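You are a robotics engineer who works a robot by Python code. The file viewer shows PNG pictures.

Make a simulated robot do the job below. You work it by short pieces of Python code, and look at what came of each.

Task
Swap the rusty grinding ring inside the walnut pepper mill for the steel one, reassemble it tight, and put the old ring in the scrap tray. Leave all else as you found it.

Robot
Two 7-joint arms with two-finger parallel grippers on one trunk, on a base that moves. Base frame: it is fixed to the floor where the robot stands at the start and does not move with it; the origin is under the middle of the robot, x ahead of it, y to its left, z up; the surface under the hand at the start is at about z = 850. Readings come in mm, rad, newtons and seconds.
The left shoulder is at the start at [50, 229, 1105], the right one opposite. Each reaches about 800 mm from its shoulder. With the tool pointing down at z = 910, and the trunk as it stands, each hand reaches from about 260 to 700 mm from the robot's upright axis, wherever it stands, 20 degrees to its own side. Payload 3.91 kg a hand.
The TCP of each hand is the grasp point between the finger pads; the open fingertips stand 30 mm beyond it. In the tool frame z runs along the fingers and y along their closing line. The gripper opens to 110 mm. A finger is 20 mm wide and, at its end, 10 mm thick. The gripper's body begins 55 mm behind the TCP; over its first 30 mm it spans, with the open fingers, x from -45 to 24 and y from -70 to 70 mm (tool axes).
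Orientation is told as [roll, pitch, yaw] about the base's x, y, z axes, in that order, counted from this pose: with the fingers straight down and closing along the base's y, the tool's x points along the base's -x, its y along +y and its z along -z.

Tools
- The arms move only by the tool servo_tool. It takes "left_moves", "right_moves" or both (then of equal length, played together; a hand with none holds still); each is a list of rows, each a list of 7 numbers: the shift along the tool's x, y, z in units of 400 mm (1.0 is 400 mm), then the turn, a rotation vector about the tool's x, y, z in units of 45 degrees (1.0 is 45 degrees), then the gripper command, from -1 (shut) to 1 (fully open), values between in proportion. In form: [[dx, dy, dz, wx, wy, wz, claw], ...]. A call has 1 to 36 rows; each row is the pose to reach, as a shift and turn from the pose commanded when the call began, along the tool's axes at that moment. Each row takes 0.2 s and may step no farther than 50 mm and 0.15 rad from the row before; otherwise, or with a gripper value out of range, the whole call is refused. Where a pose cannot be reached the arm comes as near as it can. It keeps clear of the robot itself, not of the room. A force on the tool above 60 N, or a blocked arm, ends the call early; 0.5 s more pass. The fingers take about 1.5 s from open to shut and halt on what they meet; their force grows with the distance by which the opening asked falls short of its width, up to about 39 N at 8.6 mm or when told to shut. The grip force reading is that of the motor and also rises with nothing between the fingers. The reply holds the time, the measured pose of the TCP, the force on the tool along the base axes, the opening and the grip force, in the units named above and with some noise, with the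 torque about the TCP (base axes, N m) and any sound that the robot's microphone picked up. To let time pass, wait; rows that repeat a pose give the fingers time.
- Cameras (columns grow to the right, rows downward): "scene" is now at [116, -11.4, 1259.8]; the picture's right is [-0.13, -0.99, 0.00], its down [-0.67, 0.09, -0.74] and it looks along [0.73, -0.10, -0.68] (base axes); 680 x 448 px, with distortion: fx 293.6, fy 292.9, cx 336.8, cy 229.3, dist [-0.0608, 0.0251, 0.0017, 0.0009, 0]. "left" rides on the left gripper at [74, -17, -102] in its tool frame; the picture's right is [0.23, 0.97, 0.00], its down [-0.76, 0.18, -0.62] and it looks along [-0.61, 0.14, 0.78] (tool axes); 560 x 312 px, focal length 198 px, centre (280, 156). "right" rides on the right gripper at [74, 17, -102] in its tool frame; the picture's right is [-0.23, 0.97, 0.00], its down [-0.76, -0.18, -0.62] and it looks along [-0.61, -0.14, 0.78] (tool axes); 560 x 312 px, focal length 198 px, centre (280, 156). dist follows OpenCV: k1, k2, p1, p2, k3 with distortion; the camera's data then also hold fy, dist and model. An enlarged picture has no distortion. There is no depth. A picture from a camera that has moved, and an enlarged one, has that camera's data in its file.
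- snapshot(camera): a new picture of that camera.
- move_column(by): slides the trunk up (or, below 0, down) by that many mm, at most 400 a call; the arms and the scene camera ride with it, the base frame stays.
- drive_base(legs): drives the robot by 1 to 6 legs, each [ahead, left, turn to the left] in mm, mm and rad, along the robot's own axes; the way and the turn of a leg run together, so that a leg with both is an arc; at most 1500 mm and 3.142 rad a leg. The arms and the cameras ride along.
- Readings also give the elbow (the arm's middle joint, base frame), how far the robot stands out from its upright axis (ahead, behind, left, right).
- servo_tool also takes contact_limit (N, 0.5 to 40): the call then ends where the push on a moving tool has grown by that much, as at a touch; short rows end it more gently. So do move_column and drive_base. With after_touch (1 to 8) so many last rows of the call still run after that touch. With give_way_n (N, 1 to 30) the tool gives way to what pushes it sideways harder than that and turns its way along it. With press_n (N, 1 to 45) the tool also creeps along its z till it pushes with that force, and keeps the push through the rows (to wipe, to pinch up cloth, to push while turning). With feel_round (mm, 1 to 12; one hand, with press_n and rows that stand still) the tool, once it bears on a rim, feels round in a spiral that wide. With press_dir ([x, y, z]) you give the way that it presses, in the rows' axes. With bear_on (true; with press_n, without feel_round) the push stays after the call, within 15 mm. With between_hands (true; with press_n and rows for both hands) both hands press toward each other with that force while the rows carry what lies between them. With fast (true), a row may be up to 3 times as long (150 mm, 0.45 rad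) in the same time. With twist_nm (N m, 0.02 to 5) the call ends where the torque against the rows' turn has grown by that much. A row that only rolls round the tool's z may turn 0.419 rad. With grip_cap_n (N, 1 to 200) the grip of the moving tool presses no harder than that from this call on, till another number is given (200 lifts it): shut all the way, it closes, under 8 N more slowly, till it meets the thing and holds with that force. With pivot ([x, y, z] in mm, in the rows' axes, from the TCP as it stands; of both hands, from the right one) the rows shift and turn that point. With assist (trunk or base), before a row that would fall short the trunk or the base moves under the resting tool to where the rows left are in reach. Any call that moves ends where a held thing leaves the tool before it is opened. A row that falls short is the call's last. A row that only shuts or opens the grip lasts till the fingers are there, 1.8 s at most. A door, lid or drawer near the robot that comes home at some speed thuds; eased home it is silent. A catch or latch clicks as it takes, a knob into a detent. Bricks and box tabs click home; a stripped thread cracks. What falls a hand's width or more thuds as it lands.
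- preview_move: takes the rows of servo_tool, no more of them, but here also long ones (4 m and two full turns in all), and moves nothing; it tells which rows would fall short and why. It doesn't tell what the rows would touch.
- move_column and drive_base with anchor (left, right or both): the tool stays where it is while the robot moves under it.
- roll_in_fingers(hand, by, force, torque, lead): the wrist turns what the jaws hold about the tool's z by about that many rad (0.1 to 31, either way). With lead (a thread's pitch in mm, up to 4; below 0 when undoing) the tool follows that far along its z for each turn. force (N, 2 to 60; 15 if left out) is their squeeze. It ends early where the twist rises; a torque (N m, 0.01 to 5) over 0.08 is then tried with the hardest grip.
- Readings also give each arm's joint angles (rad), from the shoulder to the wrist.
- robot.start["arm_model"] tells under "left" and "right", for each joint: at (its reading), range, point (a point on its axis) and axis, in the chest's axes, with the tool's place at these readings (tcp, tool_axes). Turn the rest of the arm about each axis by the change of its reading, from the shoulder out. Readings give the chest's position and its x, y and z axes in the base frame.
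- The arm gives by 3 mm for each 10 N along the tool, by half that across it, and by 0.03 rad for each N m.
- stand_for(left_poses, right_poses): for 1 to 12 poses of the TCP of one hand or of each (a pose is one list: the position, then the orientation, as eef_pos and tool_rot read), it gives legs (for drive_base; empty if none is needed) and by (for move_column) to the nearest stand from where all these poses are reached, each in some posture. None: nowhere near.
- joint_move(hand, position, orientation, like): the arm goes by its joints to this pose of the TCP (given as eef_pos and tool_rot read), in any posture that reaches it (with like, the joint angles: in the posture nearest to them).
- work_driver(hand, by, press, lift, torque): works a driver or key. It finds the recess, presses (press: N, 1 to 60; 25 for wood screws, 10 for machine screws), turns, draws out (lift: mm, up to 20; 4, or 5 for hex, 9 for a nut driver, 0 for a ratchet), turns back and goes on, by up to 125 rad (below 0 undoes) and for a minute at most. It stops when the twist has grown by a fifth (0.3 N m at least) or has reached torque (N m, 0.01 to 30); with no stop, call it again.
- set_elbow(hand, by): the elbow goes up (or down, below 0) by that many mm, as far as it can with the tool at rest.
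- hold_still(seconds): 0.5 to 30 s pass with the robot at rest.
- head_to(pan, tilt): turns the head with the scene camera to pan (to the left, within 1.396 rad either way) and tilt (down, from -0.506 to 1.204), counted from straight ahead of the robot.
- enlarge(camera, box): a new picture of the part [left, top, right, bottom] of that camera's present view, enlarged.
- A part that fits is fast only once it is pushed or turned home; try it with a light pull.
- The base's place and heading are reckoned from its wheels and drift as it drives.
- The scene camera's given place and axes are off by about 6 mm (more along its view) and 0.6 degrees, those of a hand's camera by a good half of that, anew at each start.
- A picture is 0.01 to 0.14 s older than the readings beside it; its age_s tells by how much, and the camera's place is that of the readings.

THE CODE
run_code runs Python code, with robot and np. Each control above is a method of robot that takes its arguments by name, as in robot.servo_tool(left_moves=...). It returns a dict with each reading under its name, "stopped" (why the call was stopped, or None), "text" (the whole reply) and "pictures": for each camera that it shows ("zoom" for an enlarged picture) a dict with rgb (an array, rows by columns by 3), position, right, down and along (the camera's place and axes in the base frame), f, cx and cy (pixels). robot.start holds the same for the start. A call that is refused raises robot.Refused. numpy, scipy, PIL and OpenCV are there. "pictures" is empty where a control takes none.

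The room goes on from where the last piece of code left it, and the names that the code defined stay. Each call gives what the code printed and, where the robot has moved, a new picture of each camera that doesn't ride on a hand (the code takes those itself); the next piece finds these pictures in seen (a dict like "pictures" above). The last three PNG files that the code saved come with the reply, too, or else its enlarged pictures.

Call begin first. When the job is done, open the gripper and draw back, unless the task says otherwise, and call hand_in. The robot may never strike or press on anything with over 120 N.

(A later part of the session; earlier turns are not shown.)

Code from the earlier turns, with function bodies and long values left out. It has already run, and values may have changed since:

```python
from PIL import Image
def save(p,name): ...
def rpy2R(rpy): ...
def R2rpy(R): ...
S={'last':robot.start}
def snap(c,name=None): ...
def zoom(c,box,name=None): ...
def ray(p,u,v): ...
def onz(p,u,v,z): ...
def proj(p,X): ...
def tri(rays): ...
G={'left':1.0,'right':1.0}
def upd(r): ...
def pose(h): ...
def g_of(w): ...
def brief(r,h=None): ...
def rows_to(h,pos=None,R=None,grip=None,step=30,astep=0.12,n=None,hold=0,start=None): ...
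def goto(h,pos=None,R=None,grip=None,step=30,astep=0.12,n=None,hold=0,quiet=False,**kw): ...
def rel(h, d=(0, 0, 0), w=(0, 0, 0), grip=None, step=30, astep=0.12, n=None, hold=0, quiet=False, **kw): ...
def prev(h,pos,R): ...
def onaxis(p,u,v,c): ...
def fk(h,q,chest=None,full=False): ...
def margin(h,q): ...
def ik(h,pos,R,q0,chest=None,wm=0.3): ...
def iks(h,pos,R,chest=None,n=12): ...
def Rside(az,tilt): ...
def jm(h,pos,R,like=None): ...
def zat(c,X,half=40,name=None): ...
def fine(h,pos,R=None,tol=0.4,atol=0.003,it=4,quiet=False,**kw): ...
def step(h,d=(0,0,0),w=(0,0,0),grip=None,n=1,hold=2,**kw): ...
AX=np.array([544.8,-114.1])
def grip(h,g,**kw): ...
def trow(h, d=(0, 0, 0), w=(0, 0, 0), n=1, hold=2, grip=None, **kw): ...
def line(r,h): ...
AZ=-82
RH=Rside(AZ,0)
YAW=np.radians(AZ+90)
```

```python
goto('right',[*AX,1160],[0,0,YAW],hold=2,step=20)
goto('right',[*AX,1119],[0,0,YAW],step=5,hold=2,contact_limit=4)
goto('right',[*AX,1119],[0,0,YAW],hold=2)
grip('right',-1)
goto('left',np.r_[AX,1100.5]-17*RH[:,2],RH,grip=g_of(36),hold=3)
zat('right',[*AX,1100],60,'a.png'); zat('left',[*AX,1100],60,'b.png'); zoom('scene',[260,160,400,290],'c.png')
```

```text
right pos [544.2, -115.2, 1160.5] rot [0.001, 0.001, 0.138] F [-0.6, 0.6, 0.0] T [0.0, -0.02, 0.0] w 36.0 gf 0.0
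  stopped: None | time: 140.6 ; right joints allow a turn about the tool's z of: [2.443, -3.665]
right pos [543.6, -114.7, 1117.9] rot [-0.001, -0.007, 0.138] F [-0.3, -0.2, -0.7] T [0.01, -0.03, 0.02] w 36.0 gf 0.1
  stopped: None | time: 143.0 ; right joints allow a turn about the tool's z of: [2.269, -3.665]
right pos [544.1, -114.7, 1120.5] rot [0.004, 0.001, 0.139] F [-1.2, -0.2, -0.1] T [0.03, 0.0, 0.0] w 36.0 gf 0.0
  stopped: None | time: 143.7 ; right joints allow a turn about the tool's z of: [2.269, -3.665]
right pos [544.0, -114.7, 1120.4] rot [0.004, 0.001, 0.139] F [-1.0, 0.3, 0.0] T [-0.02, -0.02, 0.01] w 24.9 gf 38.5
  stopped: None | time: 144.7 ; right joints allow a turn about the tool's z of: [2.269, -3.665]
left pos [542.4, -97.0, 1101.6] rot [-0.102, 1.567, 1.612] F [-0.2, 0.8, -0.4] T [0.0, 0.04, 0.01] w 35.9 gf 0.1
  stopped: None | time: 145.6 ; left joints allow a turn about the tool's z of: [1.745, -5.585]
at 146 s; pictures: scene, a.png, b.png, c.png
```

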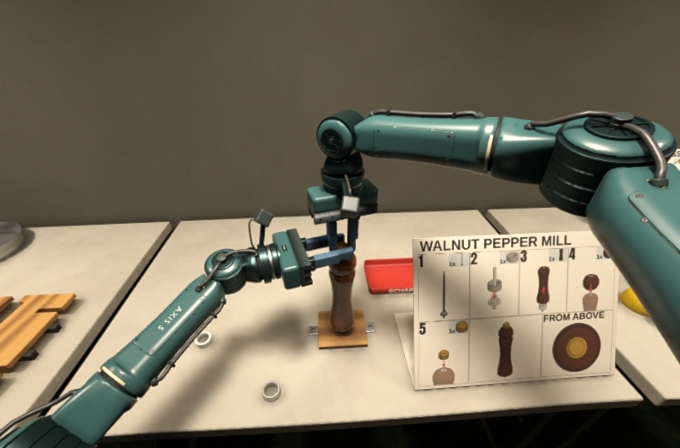

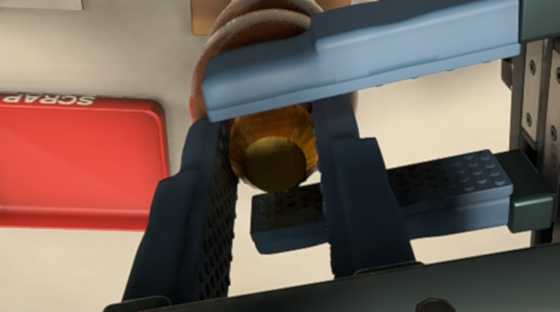

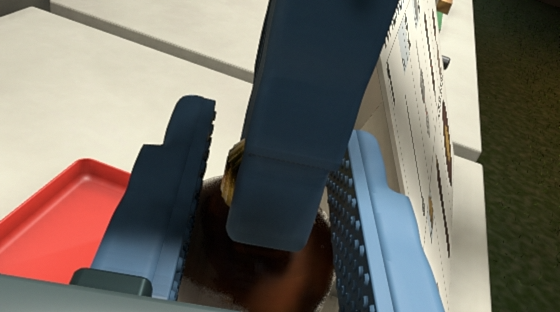

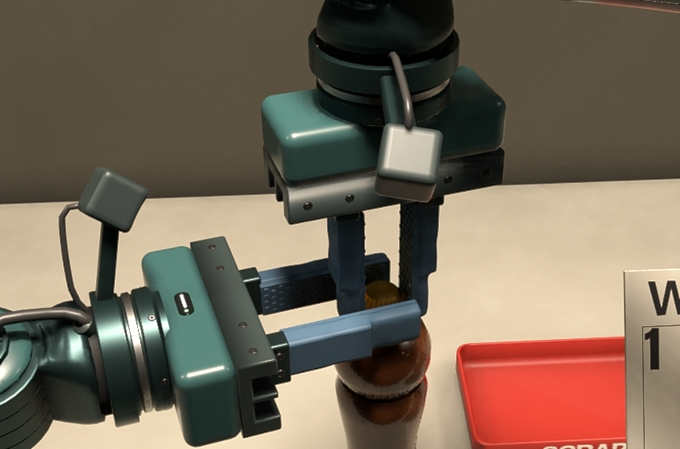

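```python
grip('right',g_of(32))
fine('right',[545.7,-114.2,1119],[0,0,YAW],tol=0.8,atol=0.006,it=3)
grip('right',-1)
goto('left',np.r_[545.7,-114.5,1100.3]-17*RH[:,2],RH,hold=3)
zat('left',[*AX,1100],60,'a.png')
r=grip('left',-1); brief(r,'right')
zat('right',[*AX,1100],60,'b.png'); zat('left',[*AX,1100],60,'c.png')
```

```text
right pos [544.1, -114.7, 1120.4] rot [0.004, 0.001, 0.139] F [-0.3, -0.3, -0.2] T [0.02, 0.01, 0.0] w 31.8 gf 0.0
  stopped: None | time: 146.6 ; right joints allow a turn about the tool's z of: [2.269, -3.665]
right pos [547.1, -115.1, 1120.0] rot [0.005, 0.002, 0.138] F [-0.2, 0.8, -0.2] T [0.0, -0.01, -0.02] w 31.8 gf 0.1
  stopped: None | time: 148.7 ; right joints allow a turn about the tool's z of: [2.269, -3.665]
right pos [547.1, -115.0, 1119.9] rot [0.005, 0.002, 0.138] F [0.6, -0.2, 0.4] T [-0.02, 0.04, 0.02] w 24.9 gf 38.8
  stopped: None | time: 149.7 ; right joints allow a turn about the tool's z of: [2.269, -3.665]
left pos [542.9, -96.2, 1098.9] rot [2.645, 1.567, -1.932] F [0.0, -0.3, -0.8] T [-0.02, 0.0, -0.02] w 35.9 gf 0.0
  stopped: None | time: 150.6 ; left joints allow a turn about the tool's z of: [1.745, -5.585]
left pos [542.4, -96.3, 1098.9] rot [2.622, 1.563, -1.957] F [-2.4, -0.1, -0.2] T [-0.02, 0.0, -0.02] w 24.5 gf 39.2
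  stopped: None | time: 151.8 ; left joints allow a turn about the tool's z of: [1.745, -5.585]
right pos [547.4, -115.0, 1119.9] rot [0.002, 0.002, 0.136] F [1.9, 0.9, 0.0] T [-0.03, 0.02, -0.01] w 24.9 gf 39.1
  stopped: None | time: 151.8 ; left joints allow a turn about the tool's z of: [1.745, -5.585]
at 152 s; pictures: scene, a.png, b.png, c.png
```

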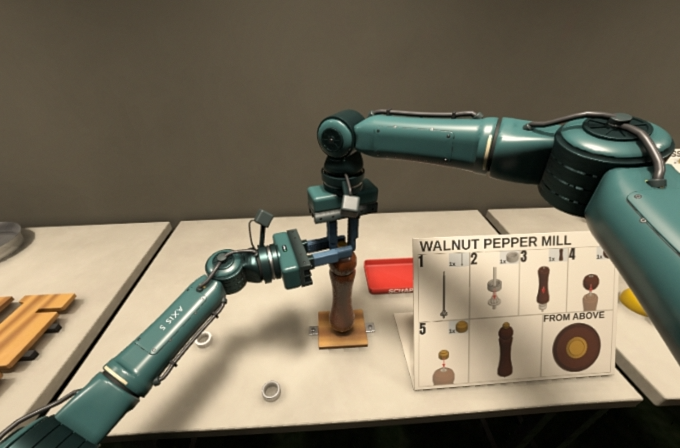

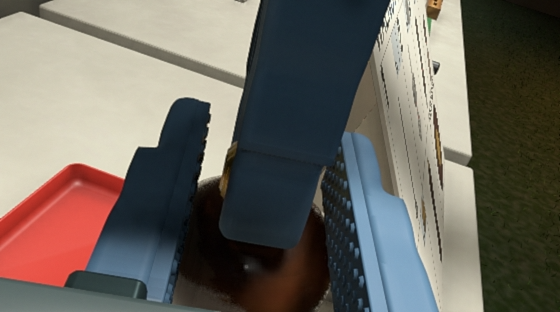

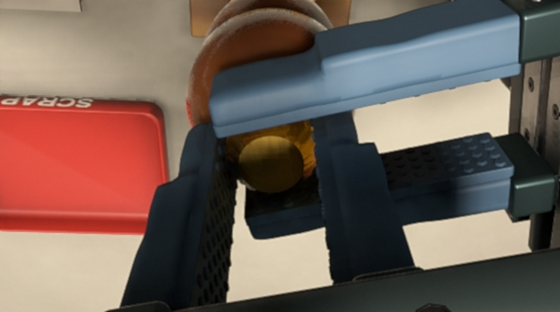

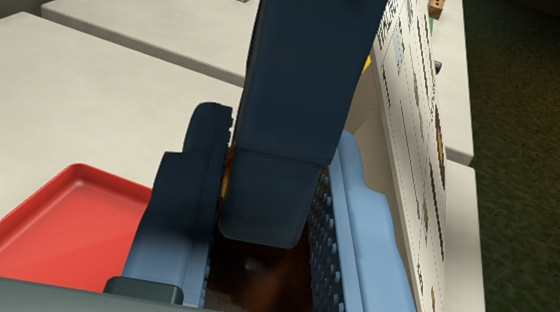

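```python
def both_turn(th,c=18.5,hold=2,**kw):
    L=[0,c*np.sin(th)/400,c*(1-np.cos(th))/400,th/(np.pi/4),0,0,G['left']]
    Rr=[0,0,0,0,0,-th/(np.pi/4),G['right']]
    r=upd(robot.servo_tool(left_moves=[[float(x) for x in L]]*(1+hold),right_moves=[[float(x) for x in Rr]]*(1+hold),**kw))
    pl=np.array(r['left_eef_pos']); pr=np.array(r['right_eef_pos'])
    tl=r['left_torque'][2]+np.cross((pl-pr)/1000,r['left_ft_force'])[2]
    print('yaw',r['right_tool_rot'][2],'TL %.2f TR %.2f sum %.2f'%(tl,r['right_torque'][2],tl+r['right_torque'][2]),'FL',r['left_ft_force'],'FR',r['right_ft_force'],'w',r['left_gripper_width'],r['right_gripper_width'],r['stopped'] or '',[l for l in r['text'].split('\n') if 'sound' in l or 'heard' in l] or '')
    return r
for k in range(10):
    r=both_turn(0.05)
    if r['stopped'] or np.linalg.norm(r['left_ft_force'])>15: break
zat('right',[*AX,1100],60,'b.png'); zoom('scene',[260,160,400,290],'c.png')
```

```text
yaw 0.189 TL -0.05 TR -0.02 sum -0.07 FL [-2.0, 0.9, 0.7] FR [1.6, -0.1, 0.4] w 24.5 24.9  
yaw 0.233 TL -0.11 TR -0.12 sum -0.23 FL [-0.6, 1.2, 0.5] FR [0.0, 0.4, 2.4] w 24.5 24.9  
yaw 0.281 TL -0.09 TR -0.19 sum -0.28 FL [-2.0, 2.1, -0.4] FR [-0.4, 0.8, 0.4] w 24.5 24.9  
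yaw 0.324 TL -0.17 TR -0.23 sum -0.40 FL [-1.8, 2.5, -1.1] FR [-0.2, 0.5, 1.4] w 24.5 24.9  
yaw 0.381 TL -0.19 TR -0.22 sum -0.41 FL [-1.2, 0.1, -3.7] FR [-0.8, 1.1, 1.2] w 24.5 24.9  
yaw 0.427 TL -0.22 TR -0.22 sum -0.44 FL [-0.4, 1.1, -5.5] FR [-0.7, 1.4, 0.5] w 24.9 24.6  
yaw 0.479 TL -0.11 TR -0.26 sum -0.37 FL [-0.2, -0.9, -3.7] FR [-1.5, 2.1, 1.2] w 24.9 24.6  
yaw 0.536 TL -0.10 TR -0.18 sum -0.28 FL [-1.1, 1.8, -1.3] FR [0.5, 1.2, 0.6] w 24.9 24.6  
yaw 0.577 TL -0.11 TR -0.21 sum -0.32 FL [0.4, 0.6, -1.2] FR [-1.1, 0.3, 0.4] w 24.9 24.6  
yaw 0.634 TL -0.07 TR -0.18 sum -0.25 FL [-1.5, 0.7, 0.2] FR [0.3, 0.5, 0.5] w 24.9 24.6
at 160 s; pictures: scene, b.png, c.png
```

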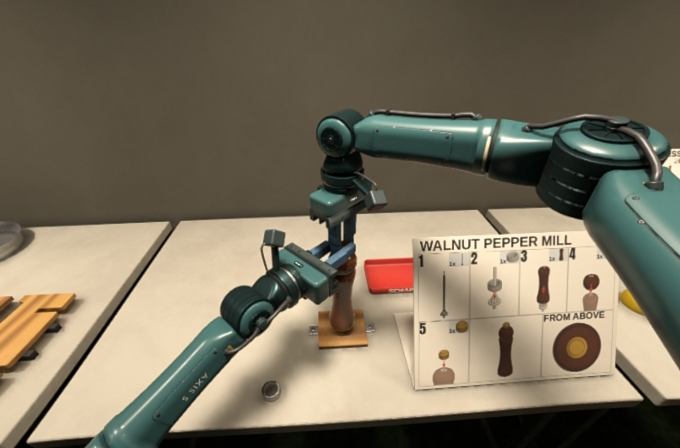

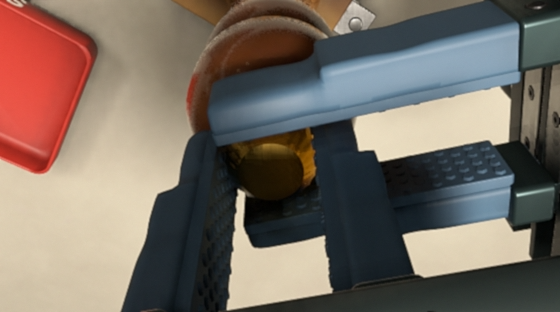

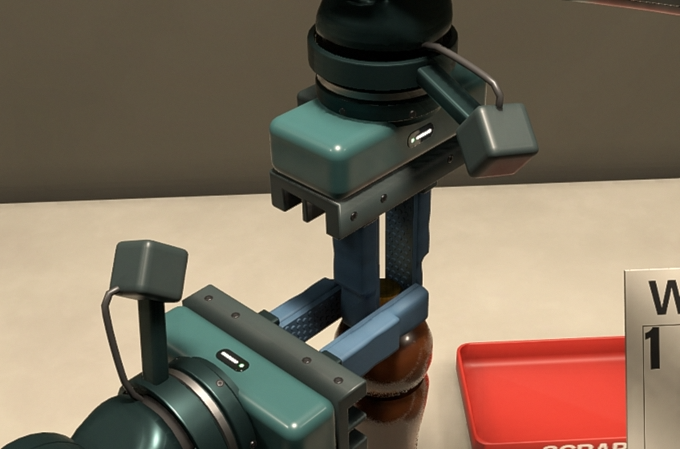

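```python
for k in range(4):
    r=both_turn(0.05)
    if r['stopped'] or np.linalg.norm(r['left_ft_force'])>15: break
print(r['left_joint angles'],r['left_elbow'],r['left_eef_pos'],r['right_eef_pos'])
```

```text
yaw 0.684 TL -0.10 TR -0.10 sum -0.20 FL [0.1, -0.5, -0.1] FR [-0.7, 1.9, 1.3] w 24.9 24.6  
yaw 0.733 TL -0.04 TR -0.07 sum -0.11 FL [0.0, -1.3, 0.7] FR [0.2, 2.7, 0.4] w 24.9 24.6  
yaw 0.783 TL -0.00 TR -0.09 sum -0.09 FL [-0.3, -1.8, 0.3] FR [-0.5, 2.8, 0.7] w 24.9 24.6  
yaw 0.833 TL -0.01 TR -0.10 sum -0.11 FL [-1.3, -2.9, -0.4] FR [0.7, 4.0, -1.0] w 24.9 24.6  
[0.349, -0.082, -0.599, 1.703, -2.81, 0.469, -0.166] [170.4, 190.0, 985.8] [532.6, -102.6, 1100.5] [547.0, -114.6, 1121.5]
at 163 s; pictures: scene
```

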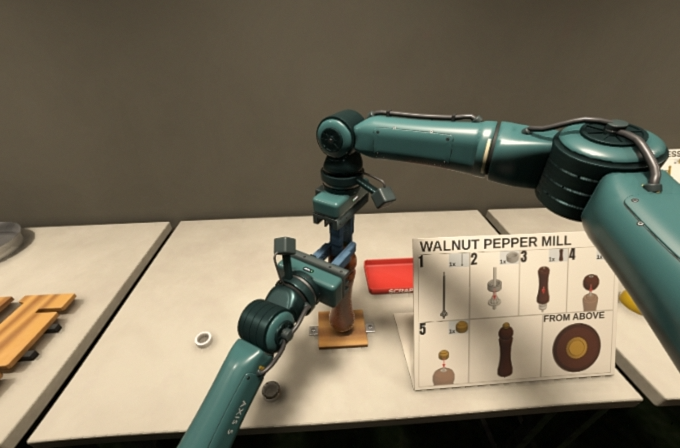

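```python
grip('left',g_of(70))
r=trow('left',d=(0,0,-30),n=3,hold=0); line(r,'left')
RH=Rside(-80,0)
goto('left',np.r_[AX,1095]-110*RH[:,2],RH,hold=1,grip=1); print(S['last']['left_joint angles'],S['last']['left_elbow'])
for k in range(5):
    r=trow('right',w=(0,0,-0.15)); line(r,'right')
zat('left',[*AX,1090],40,'b.png')
```

```text
left pos [532.3, -102.3, 1099.1] rot [2.187, 1.561, -1.688] F [-0.7, 0.6, 0.9] T [0.0, 0.01, 0.01] w 70.2 gf 0.1
  stopped: None | time: 164.6 ; left joints allow a turn about the tool's z of: [2.967, 0.0]
[509.8, -81.4, 1099.3] [2.076, 1.559, -1.799] F [0.6, 0.8, -0.2] T [-0.02, 0.01, 0.0] w 70.2  
left pos [525.4, -6.5, 1095.2] rot [-1.209, 1.562, 0.532] F [0.2, -0.1, -0.1] T [-0.02, 0.02, 0.01] w 109.9 gf 0.0
  stopped: None | time: 167.6 ; left joints allow a turn about the tool's z of: [1.745, -5.585]
[0.665, 0.398, -0.698, 1.477, -1.073, 0.82, -1.288] [244.3, 336.7, 1048.9]
[546.6, -115.3, 1119.5] [0.004, 0.001, 0.984] F [0.0, 1.5, 0.6] T [0.04, -0.04, -0.11] w 24.6  
[546.6, -114.8, 1119.5] [0.003, 0.001, 1.139] F [-1.3, 0.4, 2.0] T [0.01, -0.01, -0.05] w 24.6  
[546.8, -114.9, 1119.5] [0.001, -0.002, 1.288] F [0.0, 1.3, 1.6] T [0.01, 0.04, -0.08] w 24.6  
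[546.6, -114.9, 1119.5] [0.003, -0.001, 1.435] F [-0.1, 0.7, 0.7] T [0.06, -0.03, 0.0] w 24.6  
[546.1, -115.4, 1119.5] [0.0, -0.005, 1.587] F [0.3, 1.3, 2.2] T [0.05, -0.02, -0.03] w 24.6
at 171 s; pictures: scene, b.png
```

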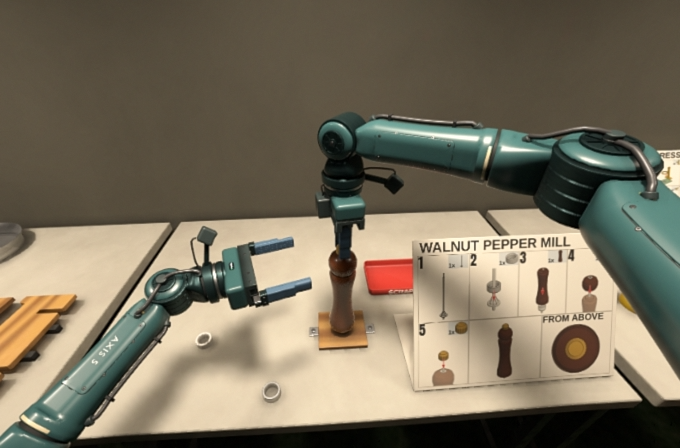

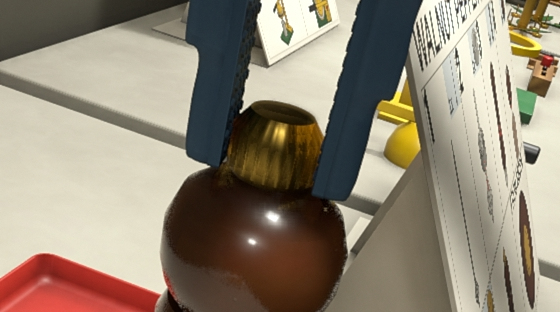

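```python
NX=np.array([545.7,-114.4])
def meanF(h,s=0.8):
    r=upd(robot.hold_still(seconds=s)); return np.array(r[h+'_mean force'])
def spin(h,ang,dz=0,grip=None,hold=1,**kw):
    # ang: about tool z ; dz along tool z
    n=int(np.ceil(abs(ang)/0.4))
    return trow(h,d=(0,0,dz),w=(0,0,ang),n=n,hold=hold,grip=grip,**kw)
pz=snap('left'); u,v=proj(pz,[*AX,1095]); BOX=[u-32,v-18,u+32,v+18]
ims=[zoom('left',BOX)['rgb']]
zN=1119.5; turns=0
for k in range(2):
    r=trow('right',grip=g_of(34),hold=1)
    r=spin('right',np.pi/2,hold=0); r=spin('right',np.pi/2,hold=0)
    r=goto('right',[*NX,zN],[0,0,-1.555],hold=2,quiet=True); line(r,'right')
    r=trow('right',grip=-1,hold=1); line(r,'right')
    r=spin('right',-np.pi+0.001,dz=-0.5); line(r,'right'); zN+=0.5; turns+=0.5
    print(meanF('right'))
    ims.append(zoom('left',BOX)['rgb'])
Image.fromarray(np.vstack(ims)).save('a.png')
```

```text
[546.5, -112.6, 1117.5] [0.005, -0.001, -1.552] F [0.2, -0.3, 0.5] T [-0.01, -0.02, -0.01] w 33.6  
[546.4, -112.7, 1117.6] [0.005, -0.001, -1.552] F [-0.2, 0.0, 1.0] T [0.01, 0.01, 0.0] w 24.5  
[545.3, -113.7, 1119.5] [0.001, -0.002, 1.589] F [-1.2, -0.9, 0.2] T [0.09, 0.06, -0.03] w 24.5  
[-0.54  0.17 -0.11]
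[545.0, -114.3, 1121.5] [0.002, 0.005, -1.554] F [-0.4, 0.3, 0.4] T [0.0, -0.01, -0.01] w 33.5  
[545.1, -114.5, 1121.5] [0.002, 0.005, -1.554] F [0.1, 0.4, 0.0] T [-0.01, 0.01, 0.02] w 24.6  
[543.9, -113.8, 1121.2] [0.001, -0.004, 1.588] F [-0.6, -0.2, 2.6] T [-0.03, 0.24, -0.03] w 24.6  
[-0.62  0.03  2.9 ]
at 187 s; pictures: scene, a.png
```

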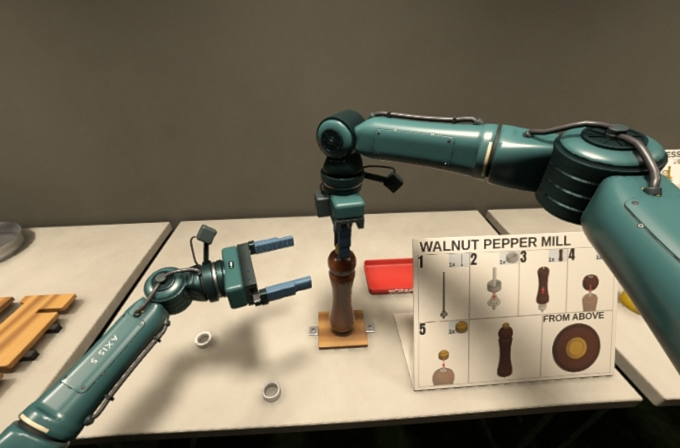

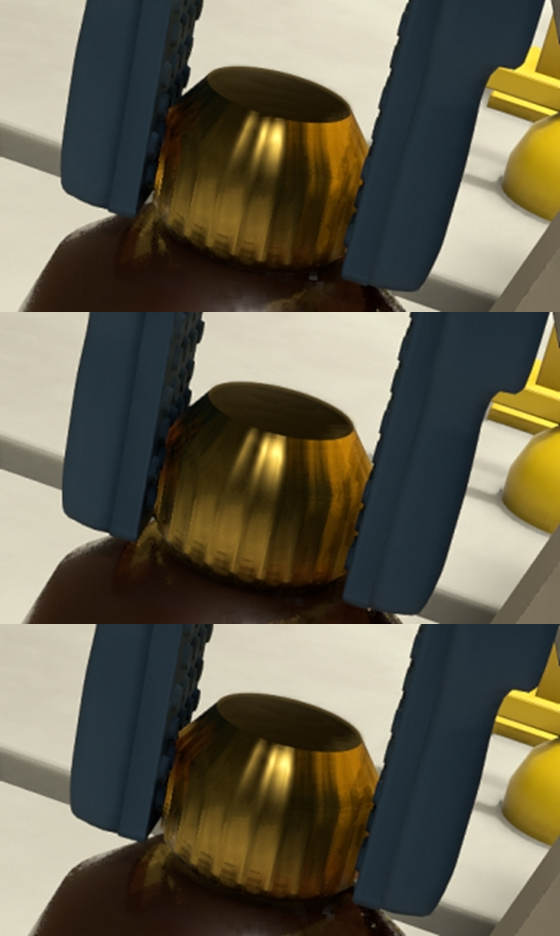

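```python
def stroke_undo():
    global zN,turns
    trow('right',grip=g_of(34),hold=0)
    r=spin('right',np.pi-0.001,hold=0)
    r=goto('right',[*NX,zN],[0,0,-1.555],hold=2,quiet=True)
    f0=meanF('right',0.5)
    r=trow('right',grip=-1,hold=0); p=r['right_eef_pos']
    r=spin('right',-np.pi+0.001,dz=-0.5); zN+=0.5; turns+=0.5
    f1=r['right_ft_force']; t1=r['right_torque'][2]
    r=trow('right',d=(0,0,-3),n=2,hold=1); f=meanF('right',0.8)
    print('turns',turns,'grip at',p,'w',r['right_gripper_width'],'F',f1,'T',t1,'pulled to',r['right_eef_pos'][2],'pull',f,'zero',f0,r['stopped'] or '')
    return f
for k in range(2):
    f=stroke_undo()
    im=zoom('left',BOX)['rgb']
    if f[2]>-1.1: break
    trow('right',d=(0,0,3),n=2,hold=1)
Image.fromarray(im).save('a.png')
```

```text
turns 1.5 grip at [547.0, -114.8, 1119.5] w 24.7 F [-1.4, -0.3, -0.6] T -0.03 pulled to 1119.6 pull [-1.01  0.83 -7.83] zero [-0.1   0.01 -0.18] 
turns 2.0 grip at [545.6, -114.3, 1121.6] w 24.7 F [-0.6, 1.5, 0.6] T -0.02 pulled to 1122.2 pull [-1.2   0.3  -7.61] zero [-0.23  0.1   0.17]
at 205 s; pictures: scene, a.png
```

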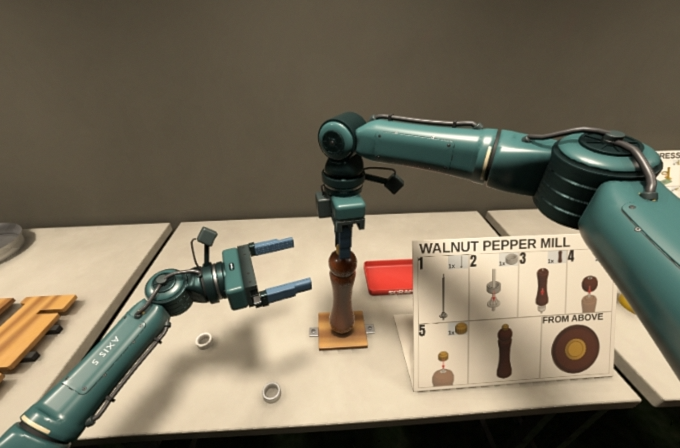

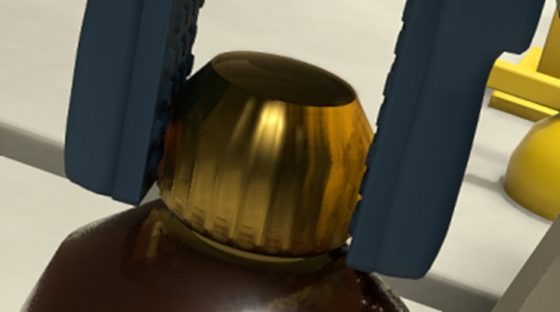

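```python
off=False
for k in range(8):
    f=stroke_undo()
    if f[2]>-1.3: off=True; break
    trow('right',d=(0,0,3),n=2,hold=1)
print(off)
zat('left',[*AX,1098],25,'a.png')
```

```text
turns 2.5 grip at [544.2, -113.4, 1121.9] w 24.6 F [-0.8, -0.1, -0.3] T -0.02 pulled to 1122.4 pull [-1.01  0.51 -5.07] zero [-0.01  0.36 -0.03] 
turns 3.0 grip at [546.5, -112.2, 1121.6] w 24.8 F [0.2, -0.5, -1.3] T -0.02 pulled to 1125.9 pull [-0.37  0.11 -4.06] zero [-0.09 -0.02  0.05] 
turns 3.5 grip at [542.8, -114.6, 1121.9] w 24.6 F [1.6, -0.3, 0.3] T -0.01 pulled to 1124.6 pull [ 0.72 -0.02 -6.58] zero [ 0.05 -0.15 -0.46] 
turns 4.0 grip at [546.1, -116.4, 1122.8] w 24.6 F [0.6, -0.3, 0.3] T -0.02 pulled to 1125.3 pull [-0.3   0.08 -0.72] zero [-0.12 -0.39  0.01] 
True
at 240 s; pictures: scene, a.png
```

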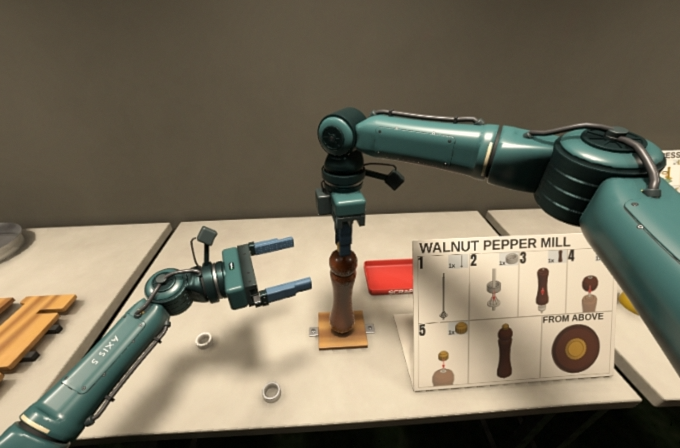

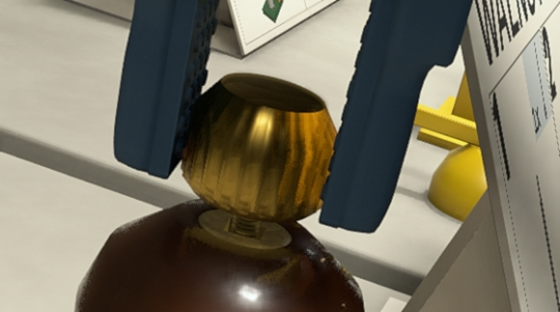

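```python
line(S['last'],'right')
NUT_OFF=pose('right')
r=trow('right',d=(0,0,-20),n=10,hold=1,contact_limit=3); line(r,'right'); print(meanF('right'))
zat('left',[*AX,1105],30,'a.png'); znut=zat('right',np.array(r['right_eef_pos'])-[0,0,22],40,'b.png')
```

```text
[547.1, -115.9, 1125.5] [0.001, -0.003, 1.586] F [-0.4, 0.9, -0.7] T [0.0, -0.01, -0.03] w 24.6  
[546.8, -116.5, 1145.7] [0.001, -0.003, 1.586] F [-0.5, -0.4, -0.3] T [0.05, -0.03, 0.01] w 24.6  
[ 0.07  0.   -0.77]
at 244 s; pictures: scene, a.png, b.png
```

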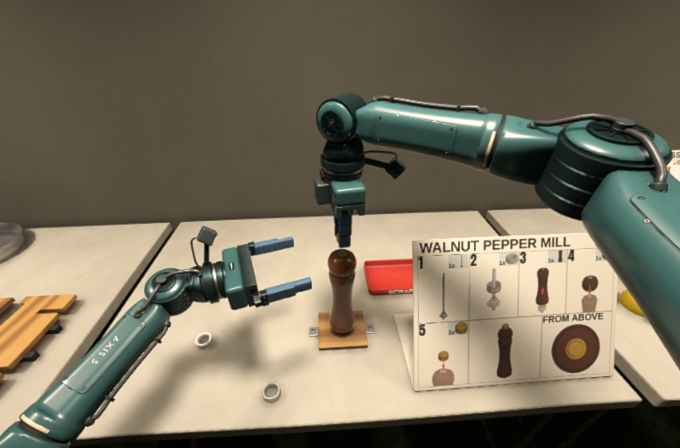

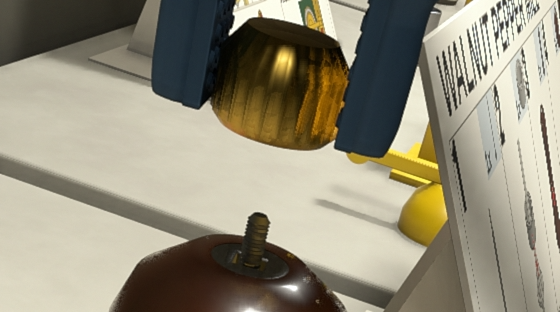

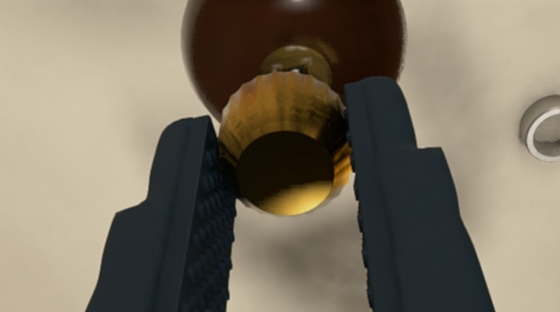

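```python
goto('left',[530,110,1095],RH,hold=0)
goto('right',[470,-85,1160],[0,0,0],hold=0)
prev('right',[400,-35,885],[0,0,0])
goto('right',[400,-35,1100],[0,0,0],hold=0)
goto('right',[400,-35,910],[0,0,0],hold=2); print(S['last']['right_joint angles'],S['last']['right_elbow'])
snap('right','a.png')
```

```text
left pos [531.3, 110.4, 1096.8] rot [1.486, 1.566, -3.052] F [0.1, -0.5, -0.3] T [0.03, -0.01, -0.02] w 109.9 gf 0.1
  stopped: None | time: 244.9 ; left joints allow a turn about the tool's z of: [1.745, -5.411]
right pos [470.2, -83.8, 1160.7] rot [0.0, -0.006, 0.002] F [-0.1, 0.0, -1.1] T [0.02, 0.04, 0.01] w 24.6 gf 39.2
  stopped: None | time: 248.0 ; right joints allow a turn about the tool's z of: [1.92, -4.014]
every row is in reach
right pos [399.9, -35.2, 1099.7] rot [0.0, 0.0, 0.005] F [-0.6, 0.3, -0.8] T [0.02, -0.02, 0.02] w 24.6 gf 39.0
  stopped: None | time: 249.2 ; right joints allow a turn about the tool's z of: [1.571, -4.363]
right pos [397.8, -32.1, 912.2] rot [0.001, 0.002, -0.003] F [-0.1, 0.3, -0.3] T [-0.01, -0.01, -0.01] w 24.6 gf 38.7
  stopped: None | time: 251.2 ; right joints allow a turn about the tool's z of: [1.571, -4.363]
[1.508, 0.272, -2.046, 1.696, 1.44, -1.093, 1.473] [353.8, -294.6, 1244.0]
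at 251 s; pictures: scene, a.png
```

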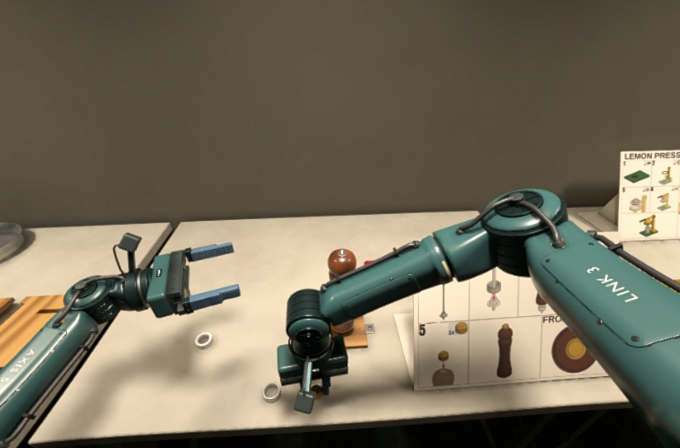

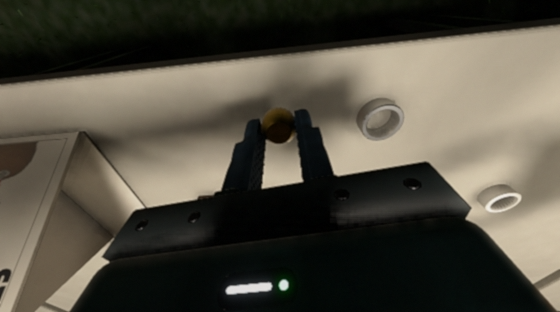

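```python
r=goto('right',[400,-35,890],[0,0,0],step=8,hold=1,contact_limit=3)
if not r['stopped']: r=trow('right',d=(0,0,18),n=12,hold=0,contact_limit=3); line(r,'right')
print(meanF('right')); line(S['last'],'right')
NUT_T=pose('right')
zn0=zat('right',NUT_T[0]-[0,0,22],40,'a.png')
grip('right',g_of(45))
zn1=zat('right',NUT_T[0]-[0,0,22],40,'b.png')
zs1=zat('right',[423,52,857],30,'c.png')
r=trow('right',d=(0,0,-60),n=3,hold=1)
zs2=zat('right',[423,52,857],30)
```

```text
right pos [399.9, -36.9, 888.7] rot [-0.001, 0.002, -0.003] F [0.0, 0.0, 0.3] T [0.02, 0.07, -0.01] w 24.6 gf 39.0
  stopped: None | time: 252.6 ; right joints allow a turn about the tool's z of: [1.571, -4.363]
[400.6, -37.6, 883.0] [0.001, 0.002, -0.003] F [-0.4, -1.2, 0.5] T [0.02, 0.0, -0.04] w 24.6 stopped in row 6 (right hand): the force on the tool changed by as much as was asked; the commanded pose now lies on the row's line, as far along as the tool got 
[ 0.1  -0.05  0.32]
[400.6, -37.6, 883.0] [-0.001, 0.002, -0.003] F [-0.9, -0.8, -0.2] T [0.03, 0.03, 0.02] w 24.6  
right pos [400.6, -37.6, 883.0] rot [-0.001, 0.002, -0.003] F [-0.4, 0.8, 0.1] T [0.0, -0.02, -0.01] w 44.5 gf 0.1
  stopped: None | time: 256.1 ; right joints allow a turn about the tool's z of: [1.571, -4.363]
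at 257 s; pictures: scene, a.png, b.png, c.png
```

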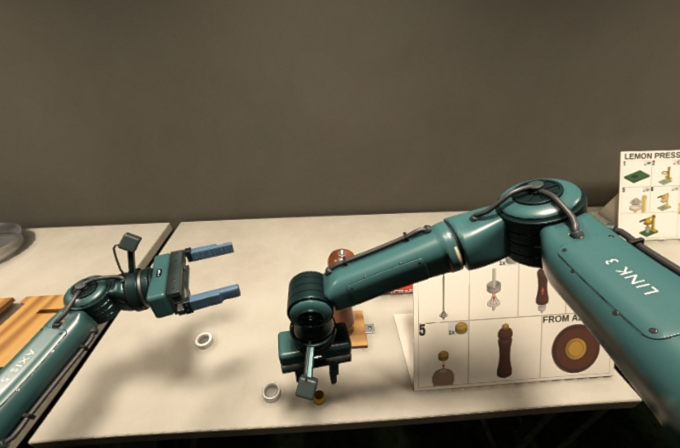

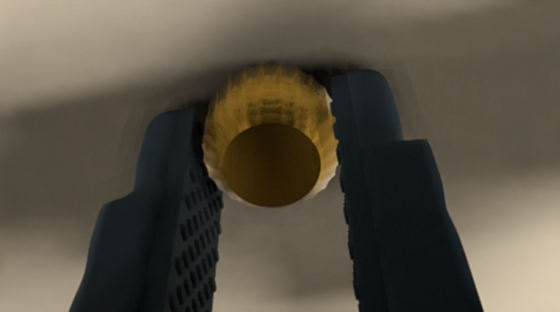

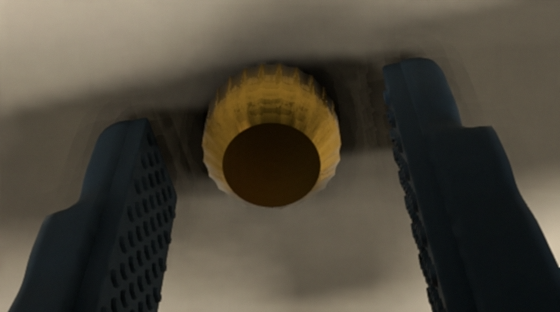

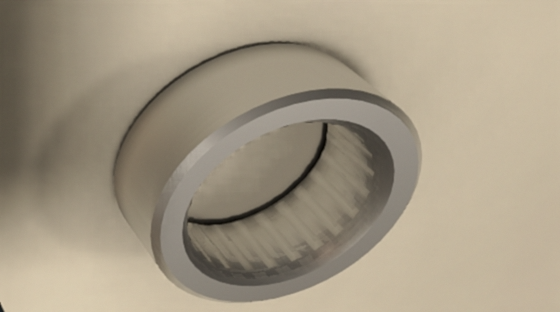

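```python
goto('right',[400,-40,1160],[0,0,0],grip=g_of(80),hold=0,quiet=True)
goto('right',[*NX,1160],[0,0,0],hold=2)
zh0=zat('right',[*NX,1090],18,'a.png')
goto('right',[*NX,1110],[0,0,0],step=10,hold=2)
zh1=zat('right',[*NX,1088],18,'b.png'); print(proj(zh1,[*NX,1087]),proj(zh1,[*NX,1096]))
goto('right',[*NX,1075],[0,0,0],step=10,hold=2,contact_limit=4)
zat('right',[*NX,1075],75,'c.png')
```

```text
right pos [547.2, -117.0, 1160.6] rot [0.0, -0.002, -0.004] F [0.6, -0.4, 0.9] T [0.02, -0.03, 0.01] w 79.7 gf 0.0
  stopped: None | time: 261.0 ; right joints allow a turn about the tool's z of: [2.443, -3.84]
right pos [543.8, -112.8, 1110.3] rot [0.0, -0.002, -0.003] F [-1.0, -0.5, 0.5] T [-0.03, -0.01, 0.03] w 79.7 gf 0.1
  stopped: None | time: 262.7 ; right joints allow a turn about the tool's z of: [2.094, -3.84]
[283.14  156.218] [282.726 215.704]
right pos [545.3, -115.4, 1075.5] rot [0.0, 0.0, 0.006] F [-0.2, 0.2, 0.4] T [0.0, 0.02, -0.01] w 79.7 gf 0.0
  stopped: None | time: 264.7 ; right joints allow a turn about the tool's z of: [2.094, -3.84]
at 265 s; pictures: scene, a.png, b.png, c.png
```

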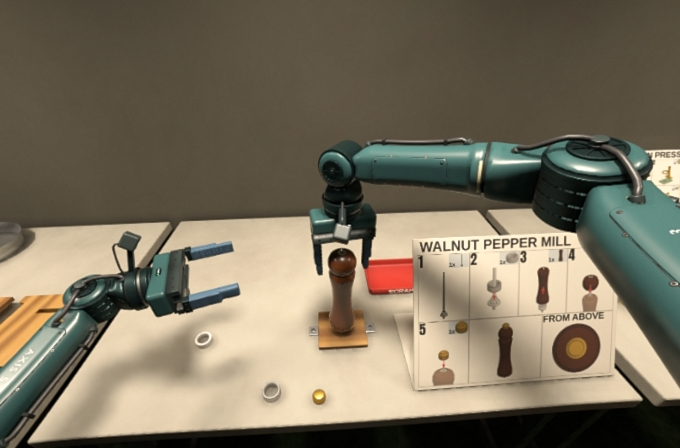

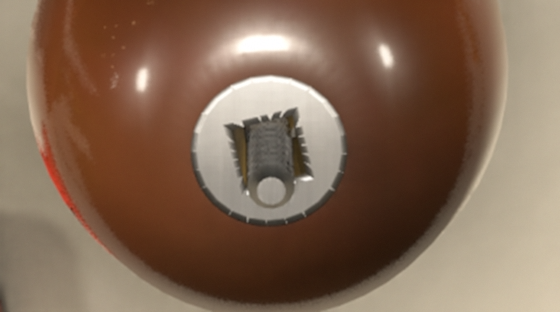

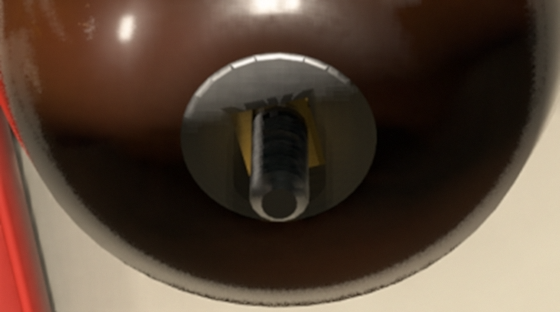

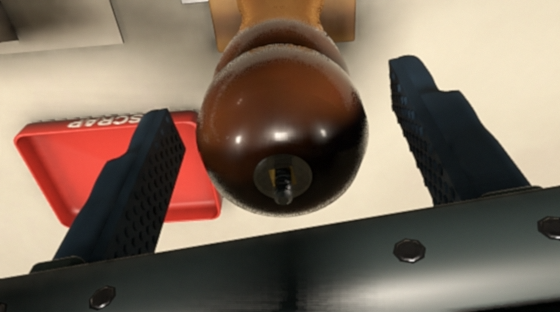

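```python
grip('right',-1)
HEAD_ON=pose('right'); print(meanF('right'))
zhg=zat('right',[*NX,1088],18,'a.png')
r=trow('right',d=(0,0,-20),n=8,hold=1,contact_limit=5); line(r,'right'); print(meanF('right'))
if not r['stopped']:
    r=trow('right',d=(0,0,-55),n=14,hold=1,contact_limit=5); line(r,'right'); print(meanF('right'))
zhg2=zat('right',pose('right')[0]+[0,0,13],18,'b.png')
zat('left',[*NX,1080],40,'c.png')
```

```text
right pos [545.3, -115.4, 1075.7] rot [0.0, 0.0, 0.006] F [-0.1, 0.2, 0.1] T [-0.01, -0.02, -0.01] w 55.0 gf 38.7
  stopped: None | time: 265.9 ; right joints allow a turn about the tool's z of: [2.094, -3.84]
[ 0.28  0.19 -0.06]
[546.1, -115.4, 1094.6] [0.0, 0.001, 0.006] F [0.1, 0.4, -0.6] T [0.0, 0.03, -0.03] w 55.0  
[ 0.09  0.28 -0.66]
[546.9, -113.4, 1149.9] [0.0, 0.0, 0.009] F [1.0, -0.8, -0.2] T [0.02, 0.01, 0.01] w 55.0  
[-0.06 -0.08 -0.64]
at 274 s; pictures: scene, a.png, b.png, c.png
```

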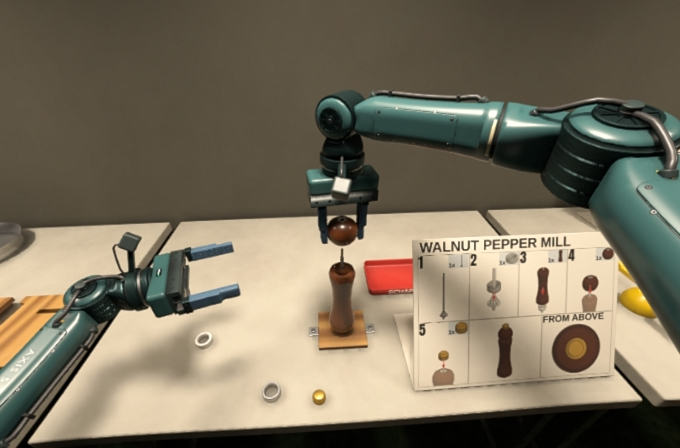

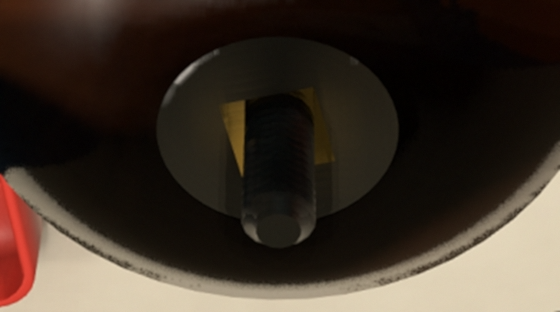

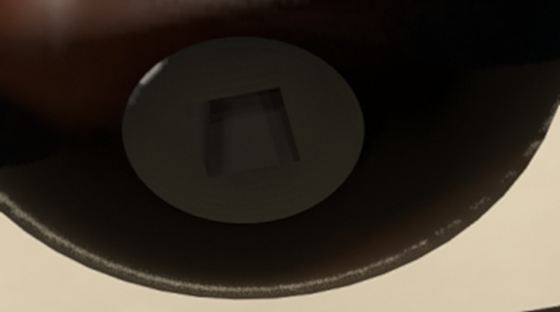

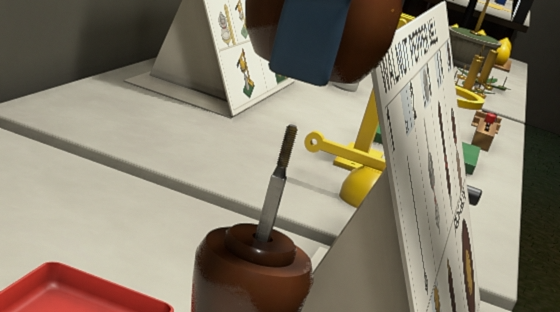

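```python
pz=snap('right'); u,v=proj(pz,pose('right')[0]+[0,0,13]); HBOX=[u-32,v-18,u+32,v+18]; zhA=zoom('right',HBOX)
goto('right',[410,-120,1150],[0,0,0.006],hold=0)
goto('right',[410,-120,915],[0,0,0.006],hold=2,step=25)
r=goto('right',[410,-120,900],[0,0,0.006],step=5,hold=1,contact_limit=3)
if not r['stopped']: r=trow('right',d=(0,0,22),n=16,hold=0,contact_limit=2.5); line(r,'right')
print(meanF('right')); line(S['last'],'right')
HEAD_T=pose('right')
zat('right',HEAD_T[0]-[0,0,10],75,'a.png'); zoom('scene',[300,330,400,430],'b.png')
```

```text
right pos [408.6, -123.7, 1150.2] rot [0.0, -0.002, 0.009] F [-0.7, 0.6, -1.3] T [0.03, 0.01, 0.0] w 55.0 gf 38.6
  stopped: None | time: 275.2 ; right joints allow a turn about the tool's z of: [2.094, -4.189]
right pos [408.3, -118.7, 914.7] rot [-0.001, 0.002, -0.002] F [0.3, 0.1, -1.7] T [0.0, -0.02, 0.0] w 55.0 gf 38.9
  stopped: None | time: 277.6 ; right joints allow a turn about the tool's z of: [1.745, -4.363]
right pos [412.0, -118.3, 898.7] rot [-0.003, 0.002, 0.007] F [-0.9, 0.6, -1.1] T [0.03, -0.01, 0.01] w 55.0 gf 38.3
  stopped: None | time: 278.6 ; right joints allow a turn about the tool's z of: [1.745, -4.189]
[410.4, -118.8, 879.2] [-0.004, 0.002, 0.007] F [0.2, 0.3, 0.2] T [-0.01, -0.02, 0.02] w 55.0 stopped in row 16 (right hand): the force on the tool changed by as much as was asked; the commanded pose now lies on the row's line, as far along as the tool got 
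[-0.01  0.02  0.16]
[410.4, -118.9, 879.2] [-0.004, 0.002, 0.007] F [0.0, -0.4, 0.6] T [-0.03, 0.0, 0.01] w 55.0
at 283 s; pictures: scene, a.png, b.png
```

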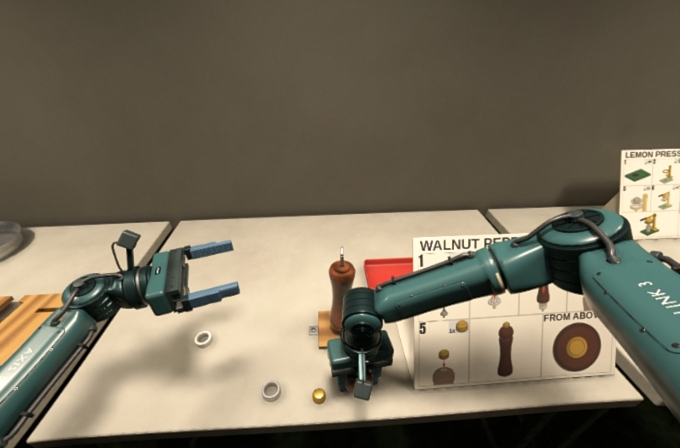

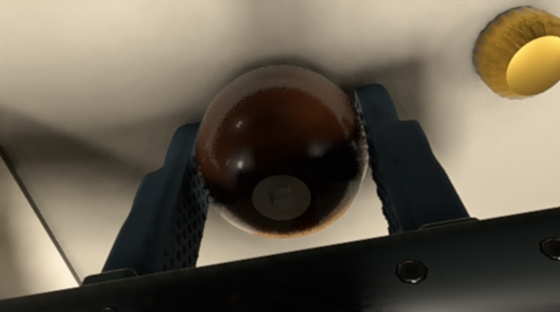

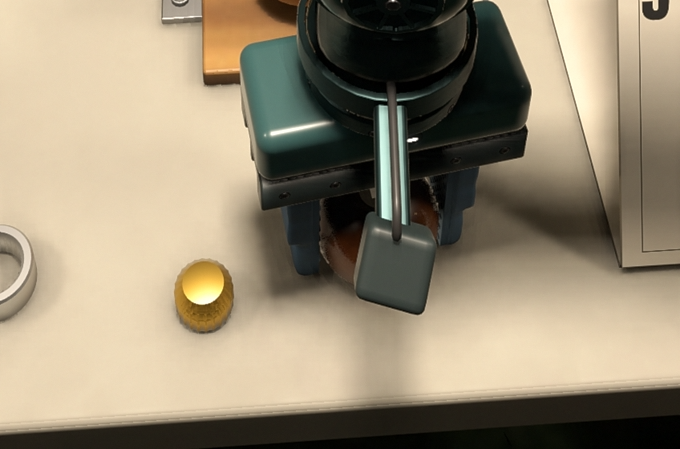

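```python
zhB=zoom('right',HBOX)
grip('right',g_of(60))
zhC=zoom('right',HBOX)
grip('right',g_of(76))
zhD=zoom('right',HBOX)
def gam(im,g=0.5): return (255*(im/255.)**g).astype(np.uint8)
Image.fromarray(gam(np.vstack([np.hstack([zhA['rgb'],zhB['rgb']]),np.hstack([zhC['rgb'],zhD['rgb']])]))).save('a.png')
HEAD_T=pose('right')
r=trow('right',d=(0,0,-90),n=5,hold=1); line(r,'right')
zat('right',HEAD_T[0]-[0,0,10],50,'b.png')
```

```text
right pos [410.4, -118.9, 879.2] rot [-0.004, 0.002, 0.007] F [0.8, 0.5, -0.7] T [0.04, -0.01, 0.02] w 59.9 gf 0.1
  stopped: None | time: 284.4 ; right joints allow a turn about the tool's z of: [1.745, -4.189]
right pos [410.4, -118.9, 879.2] rot [-0.004, 0.002, 0.007] F [0.5, 0.1, -0.1] T [-0.02, 0.0, -0.01] w 76.0 gf 0.1
  stopped: None | time: 285.4 ; right joints allow a turn about the tool's z of: [1.745, -4.189]
[411.5, -120.0, 970.5] [-0.003, 0.002, 0.007] F [0.3, -0.4, 0.3] T [0.0, -0.03, 0.0] w 76.0
at 287 s; pictures: scene, a.png, b.png
```

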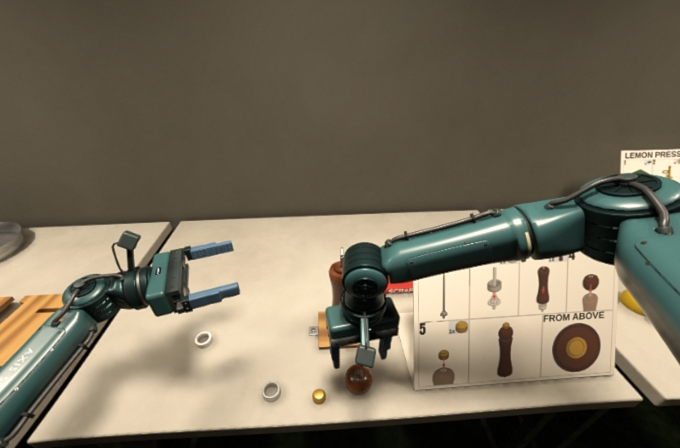

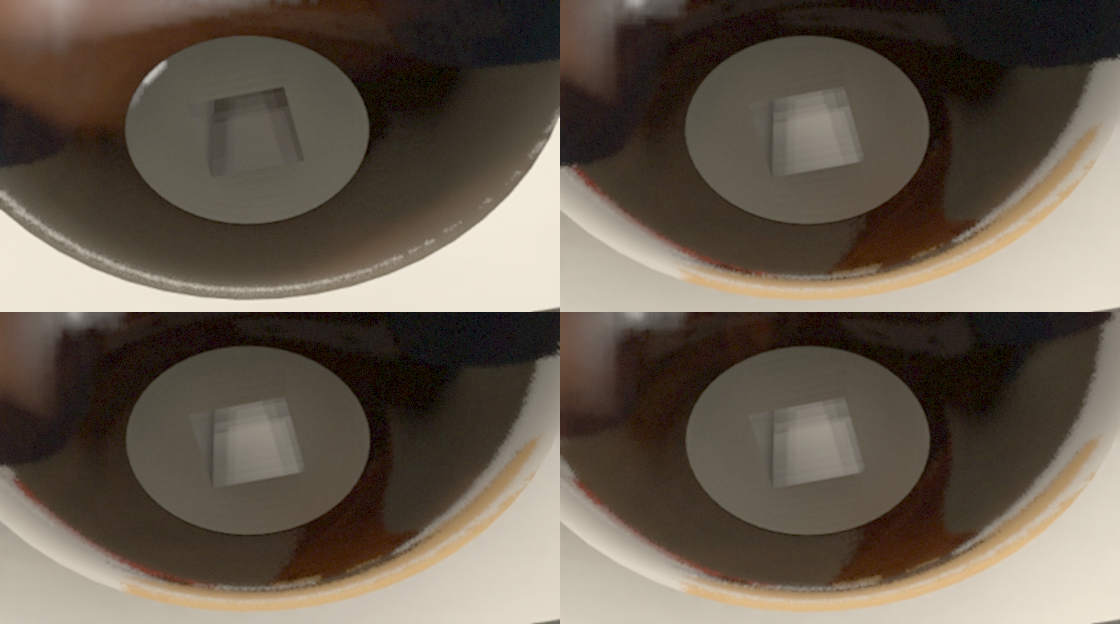

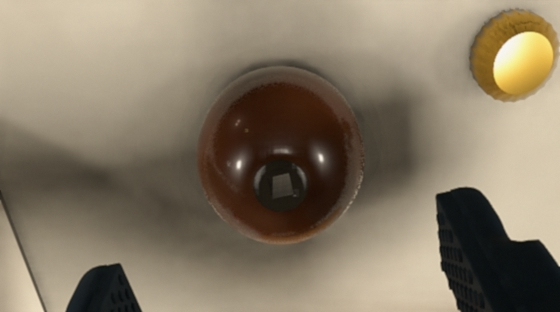

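```python
goto('right',[411,-120,1160],[0,0,0],grip=g_of(80),hold=0,quiet=True)
goto('right',[*NX,1160],[0,0,0],hold=1)
goto('right',[*NX,1120],[0,0,0],step=10,hold=2)
zb0=zat('right',[*NX,1065],36,'a.png')
zb1=zat('left',[*NX,1040],45,'b.png')
zb2=zoom('scene',[305,235,380,345],'c.png')
for z in (zb0,zb1,zb2): print([proj(z,[*NX,h]).round(0) for h in (1096,1075,1050,1040,1030)])
```

```text
right pos [546.1, -116.1, 1160.2] rot [0.0, 0.005, -0.003] F [0.2, 0.0, -0.1] T [-0.02, -0.04, -0.01] w 80.1 gf 0.1
  stopped: None | time: 290.5 ; right joints allow a turn about the tool's z of: [2.443, -3.84]
right pos [544.6, -114.6, 1119.5] rot [0.0, 0.005, -0.005] F [-0.9, 0.2, 0.1] T [0.03, -0.01, 0.01] w 80.1 gf 0.1
  stopped: None | time: 291.9 ; right joints allow a turn about the tool's z of: [2.094, -3.84]
[array([281., 240.]), array([281., 182.]), array([280., 127.]), array([280., 108.]), array([280.,  91.])]
[array([314.,  41.]), array([301.,  88.]), array([288., 139.]), array([283., 158.]), array([278., 177.])]
[array([337.,  47.]), array([336.,  82.]), array([336., 122.]), array([336., 137.]), array([336., 152.])]
at 292 s; pictures: scene, a.png, b.png, c.png
```

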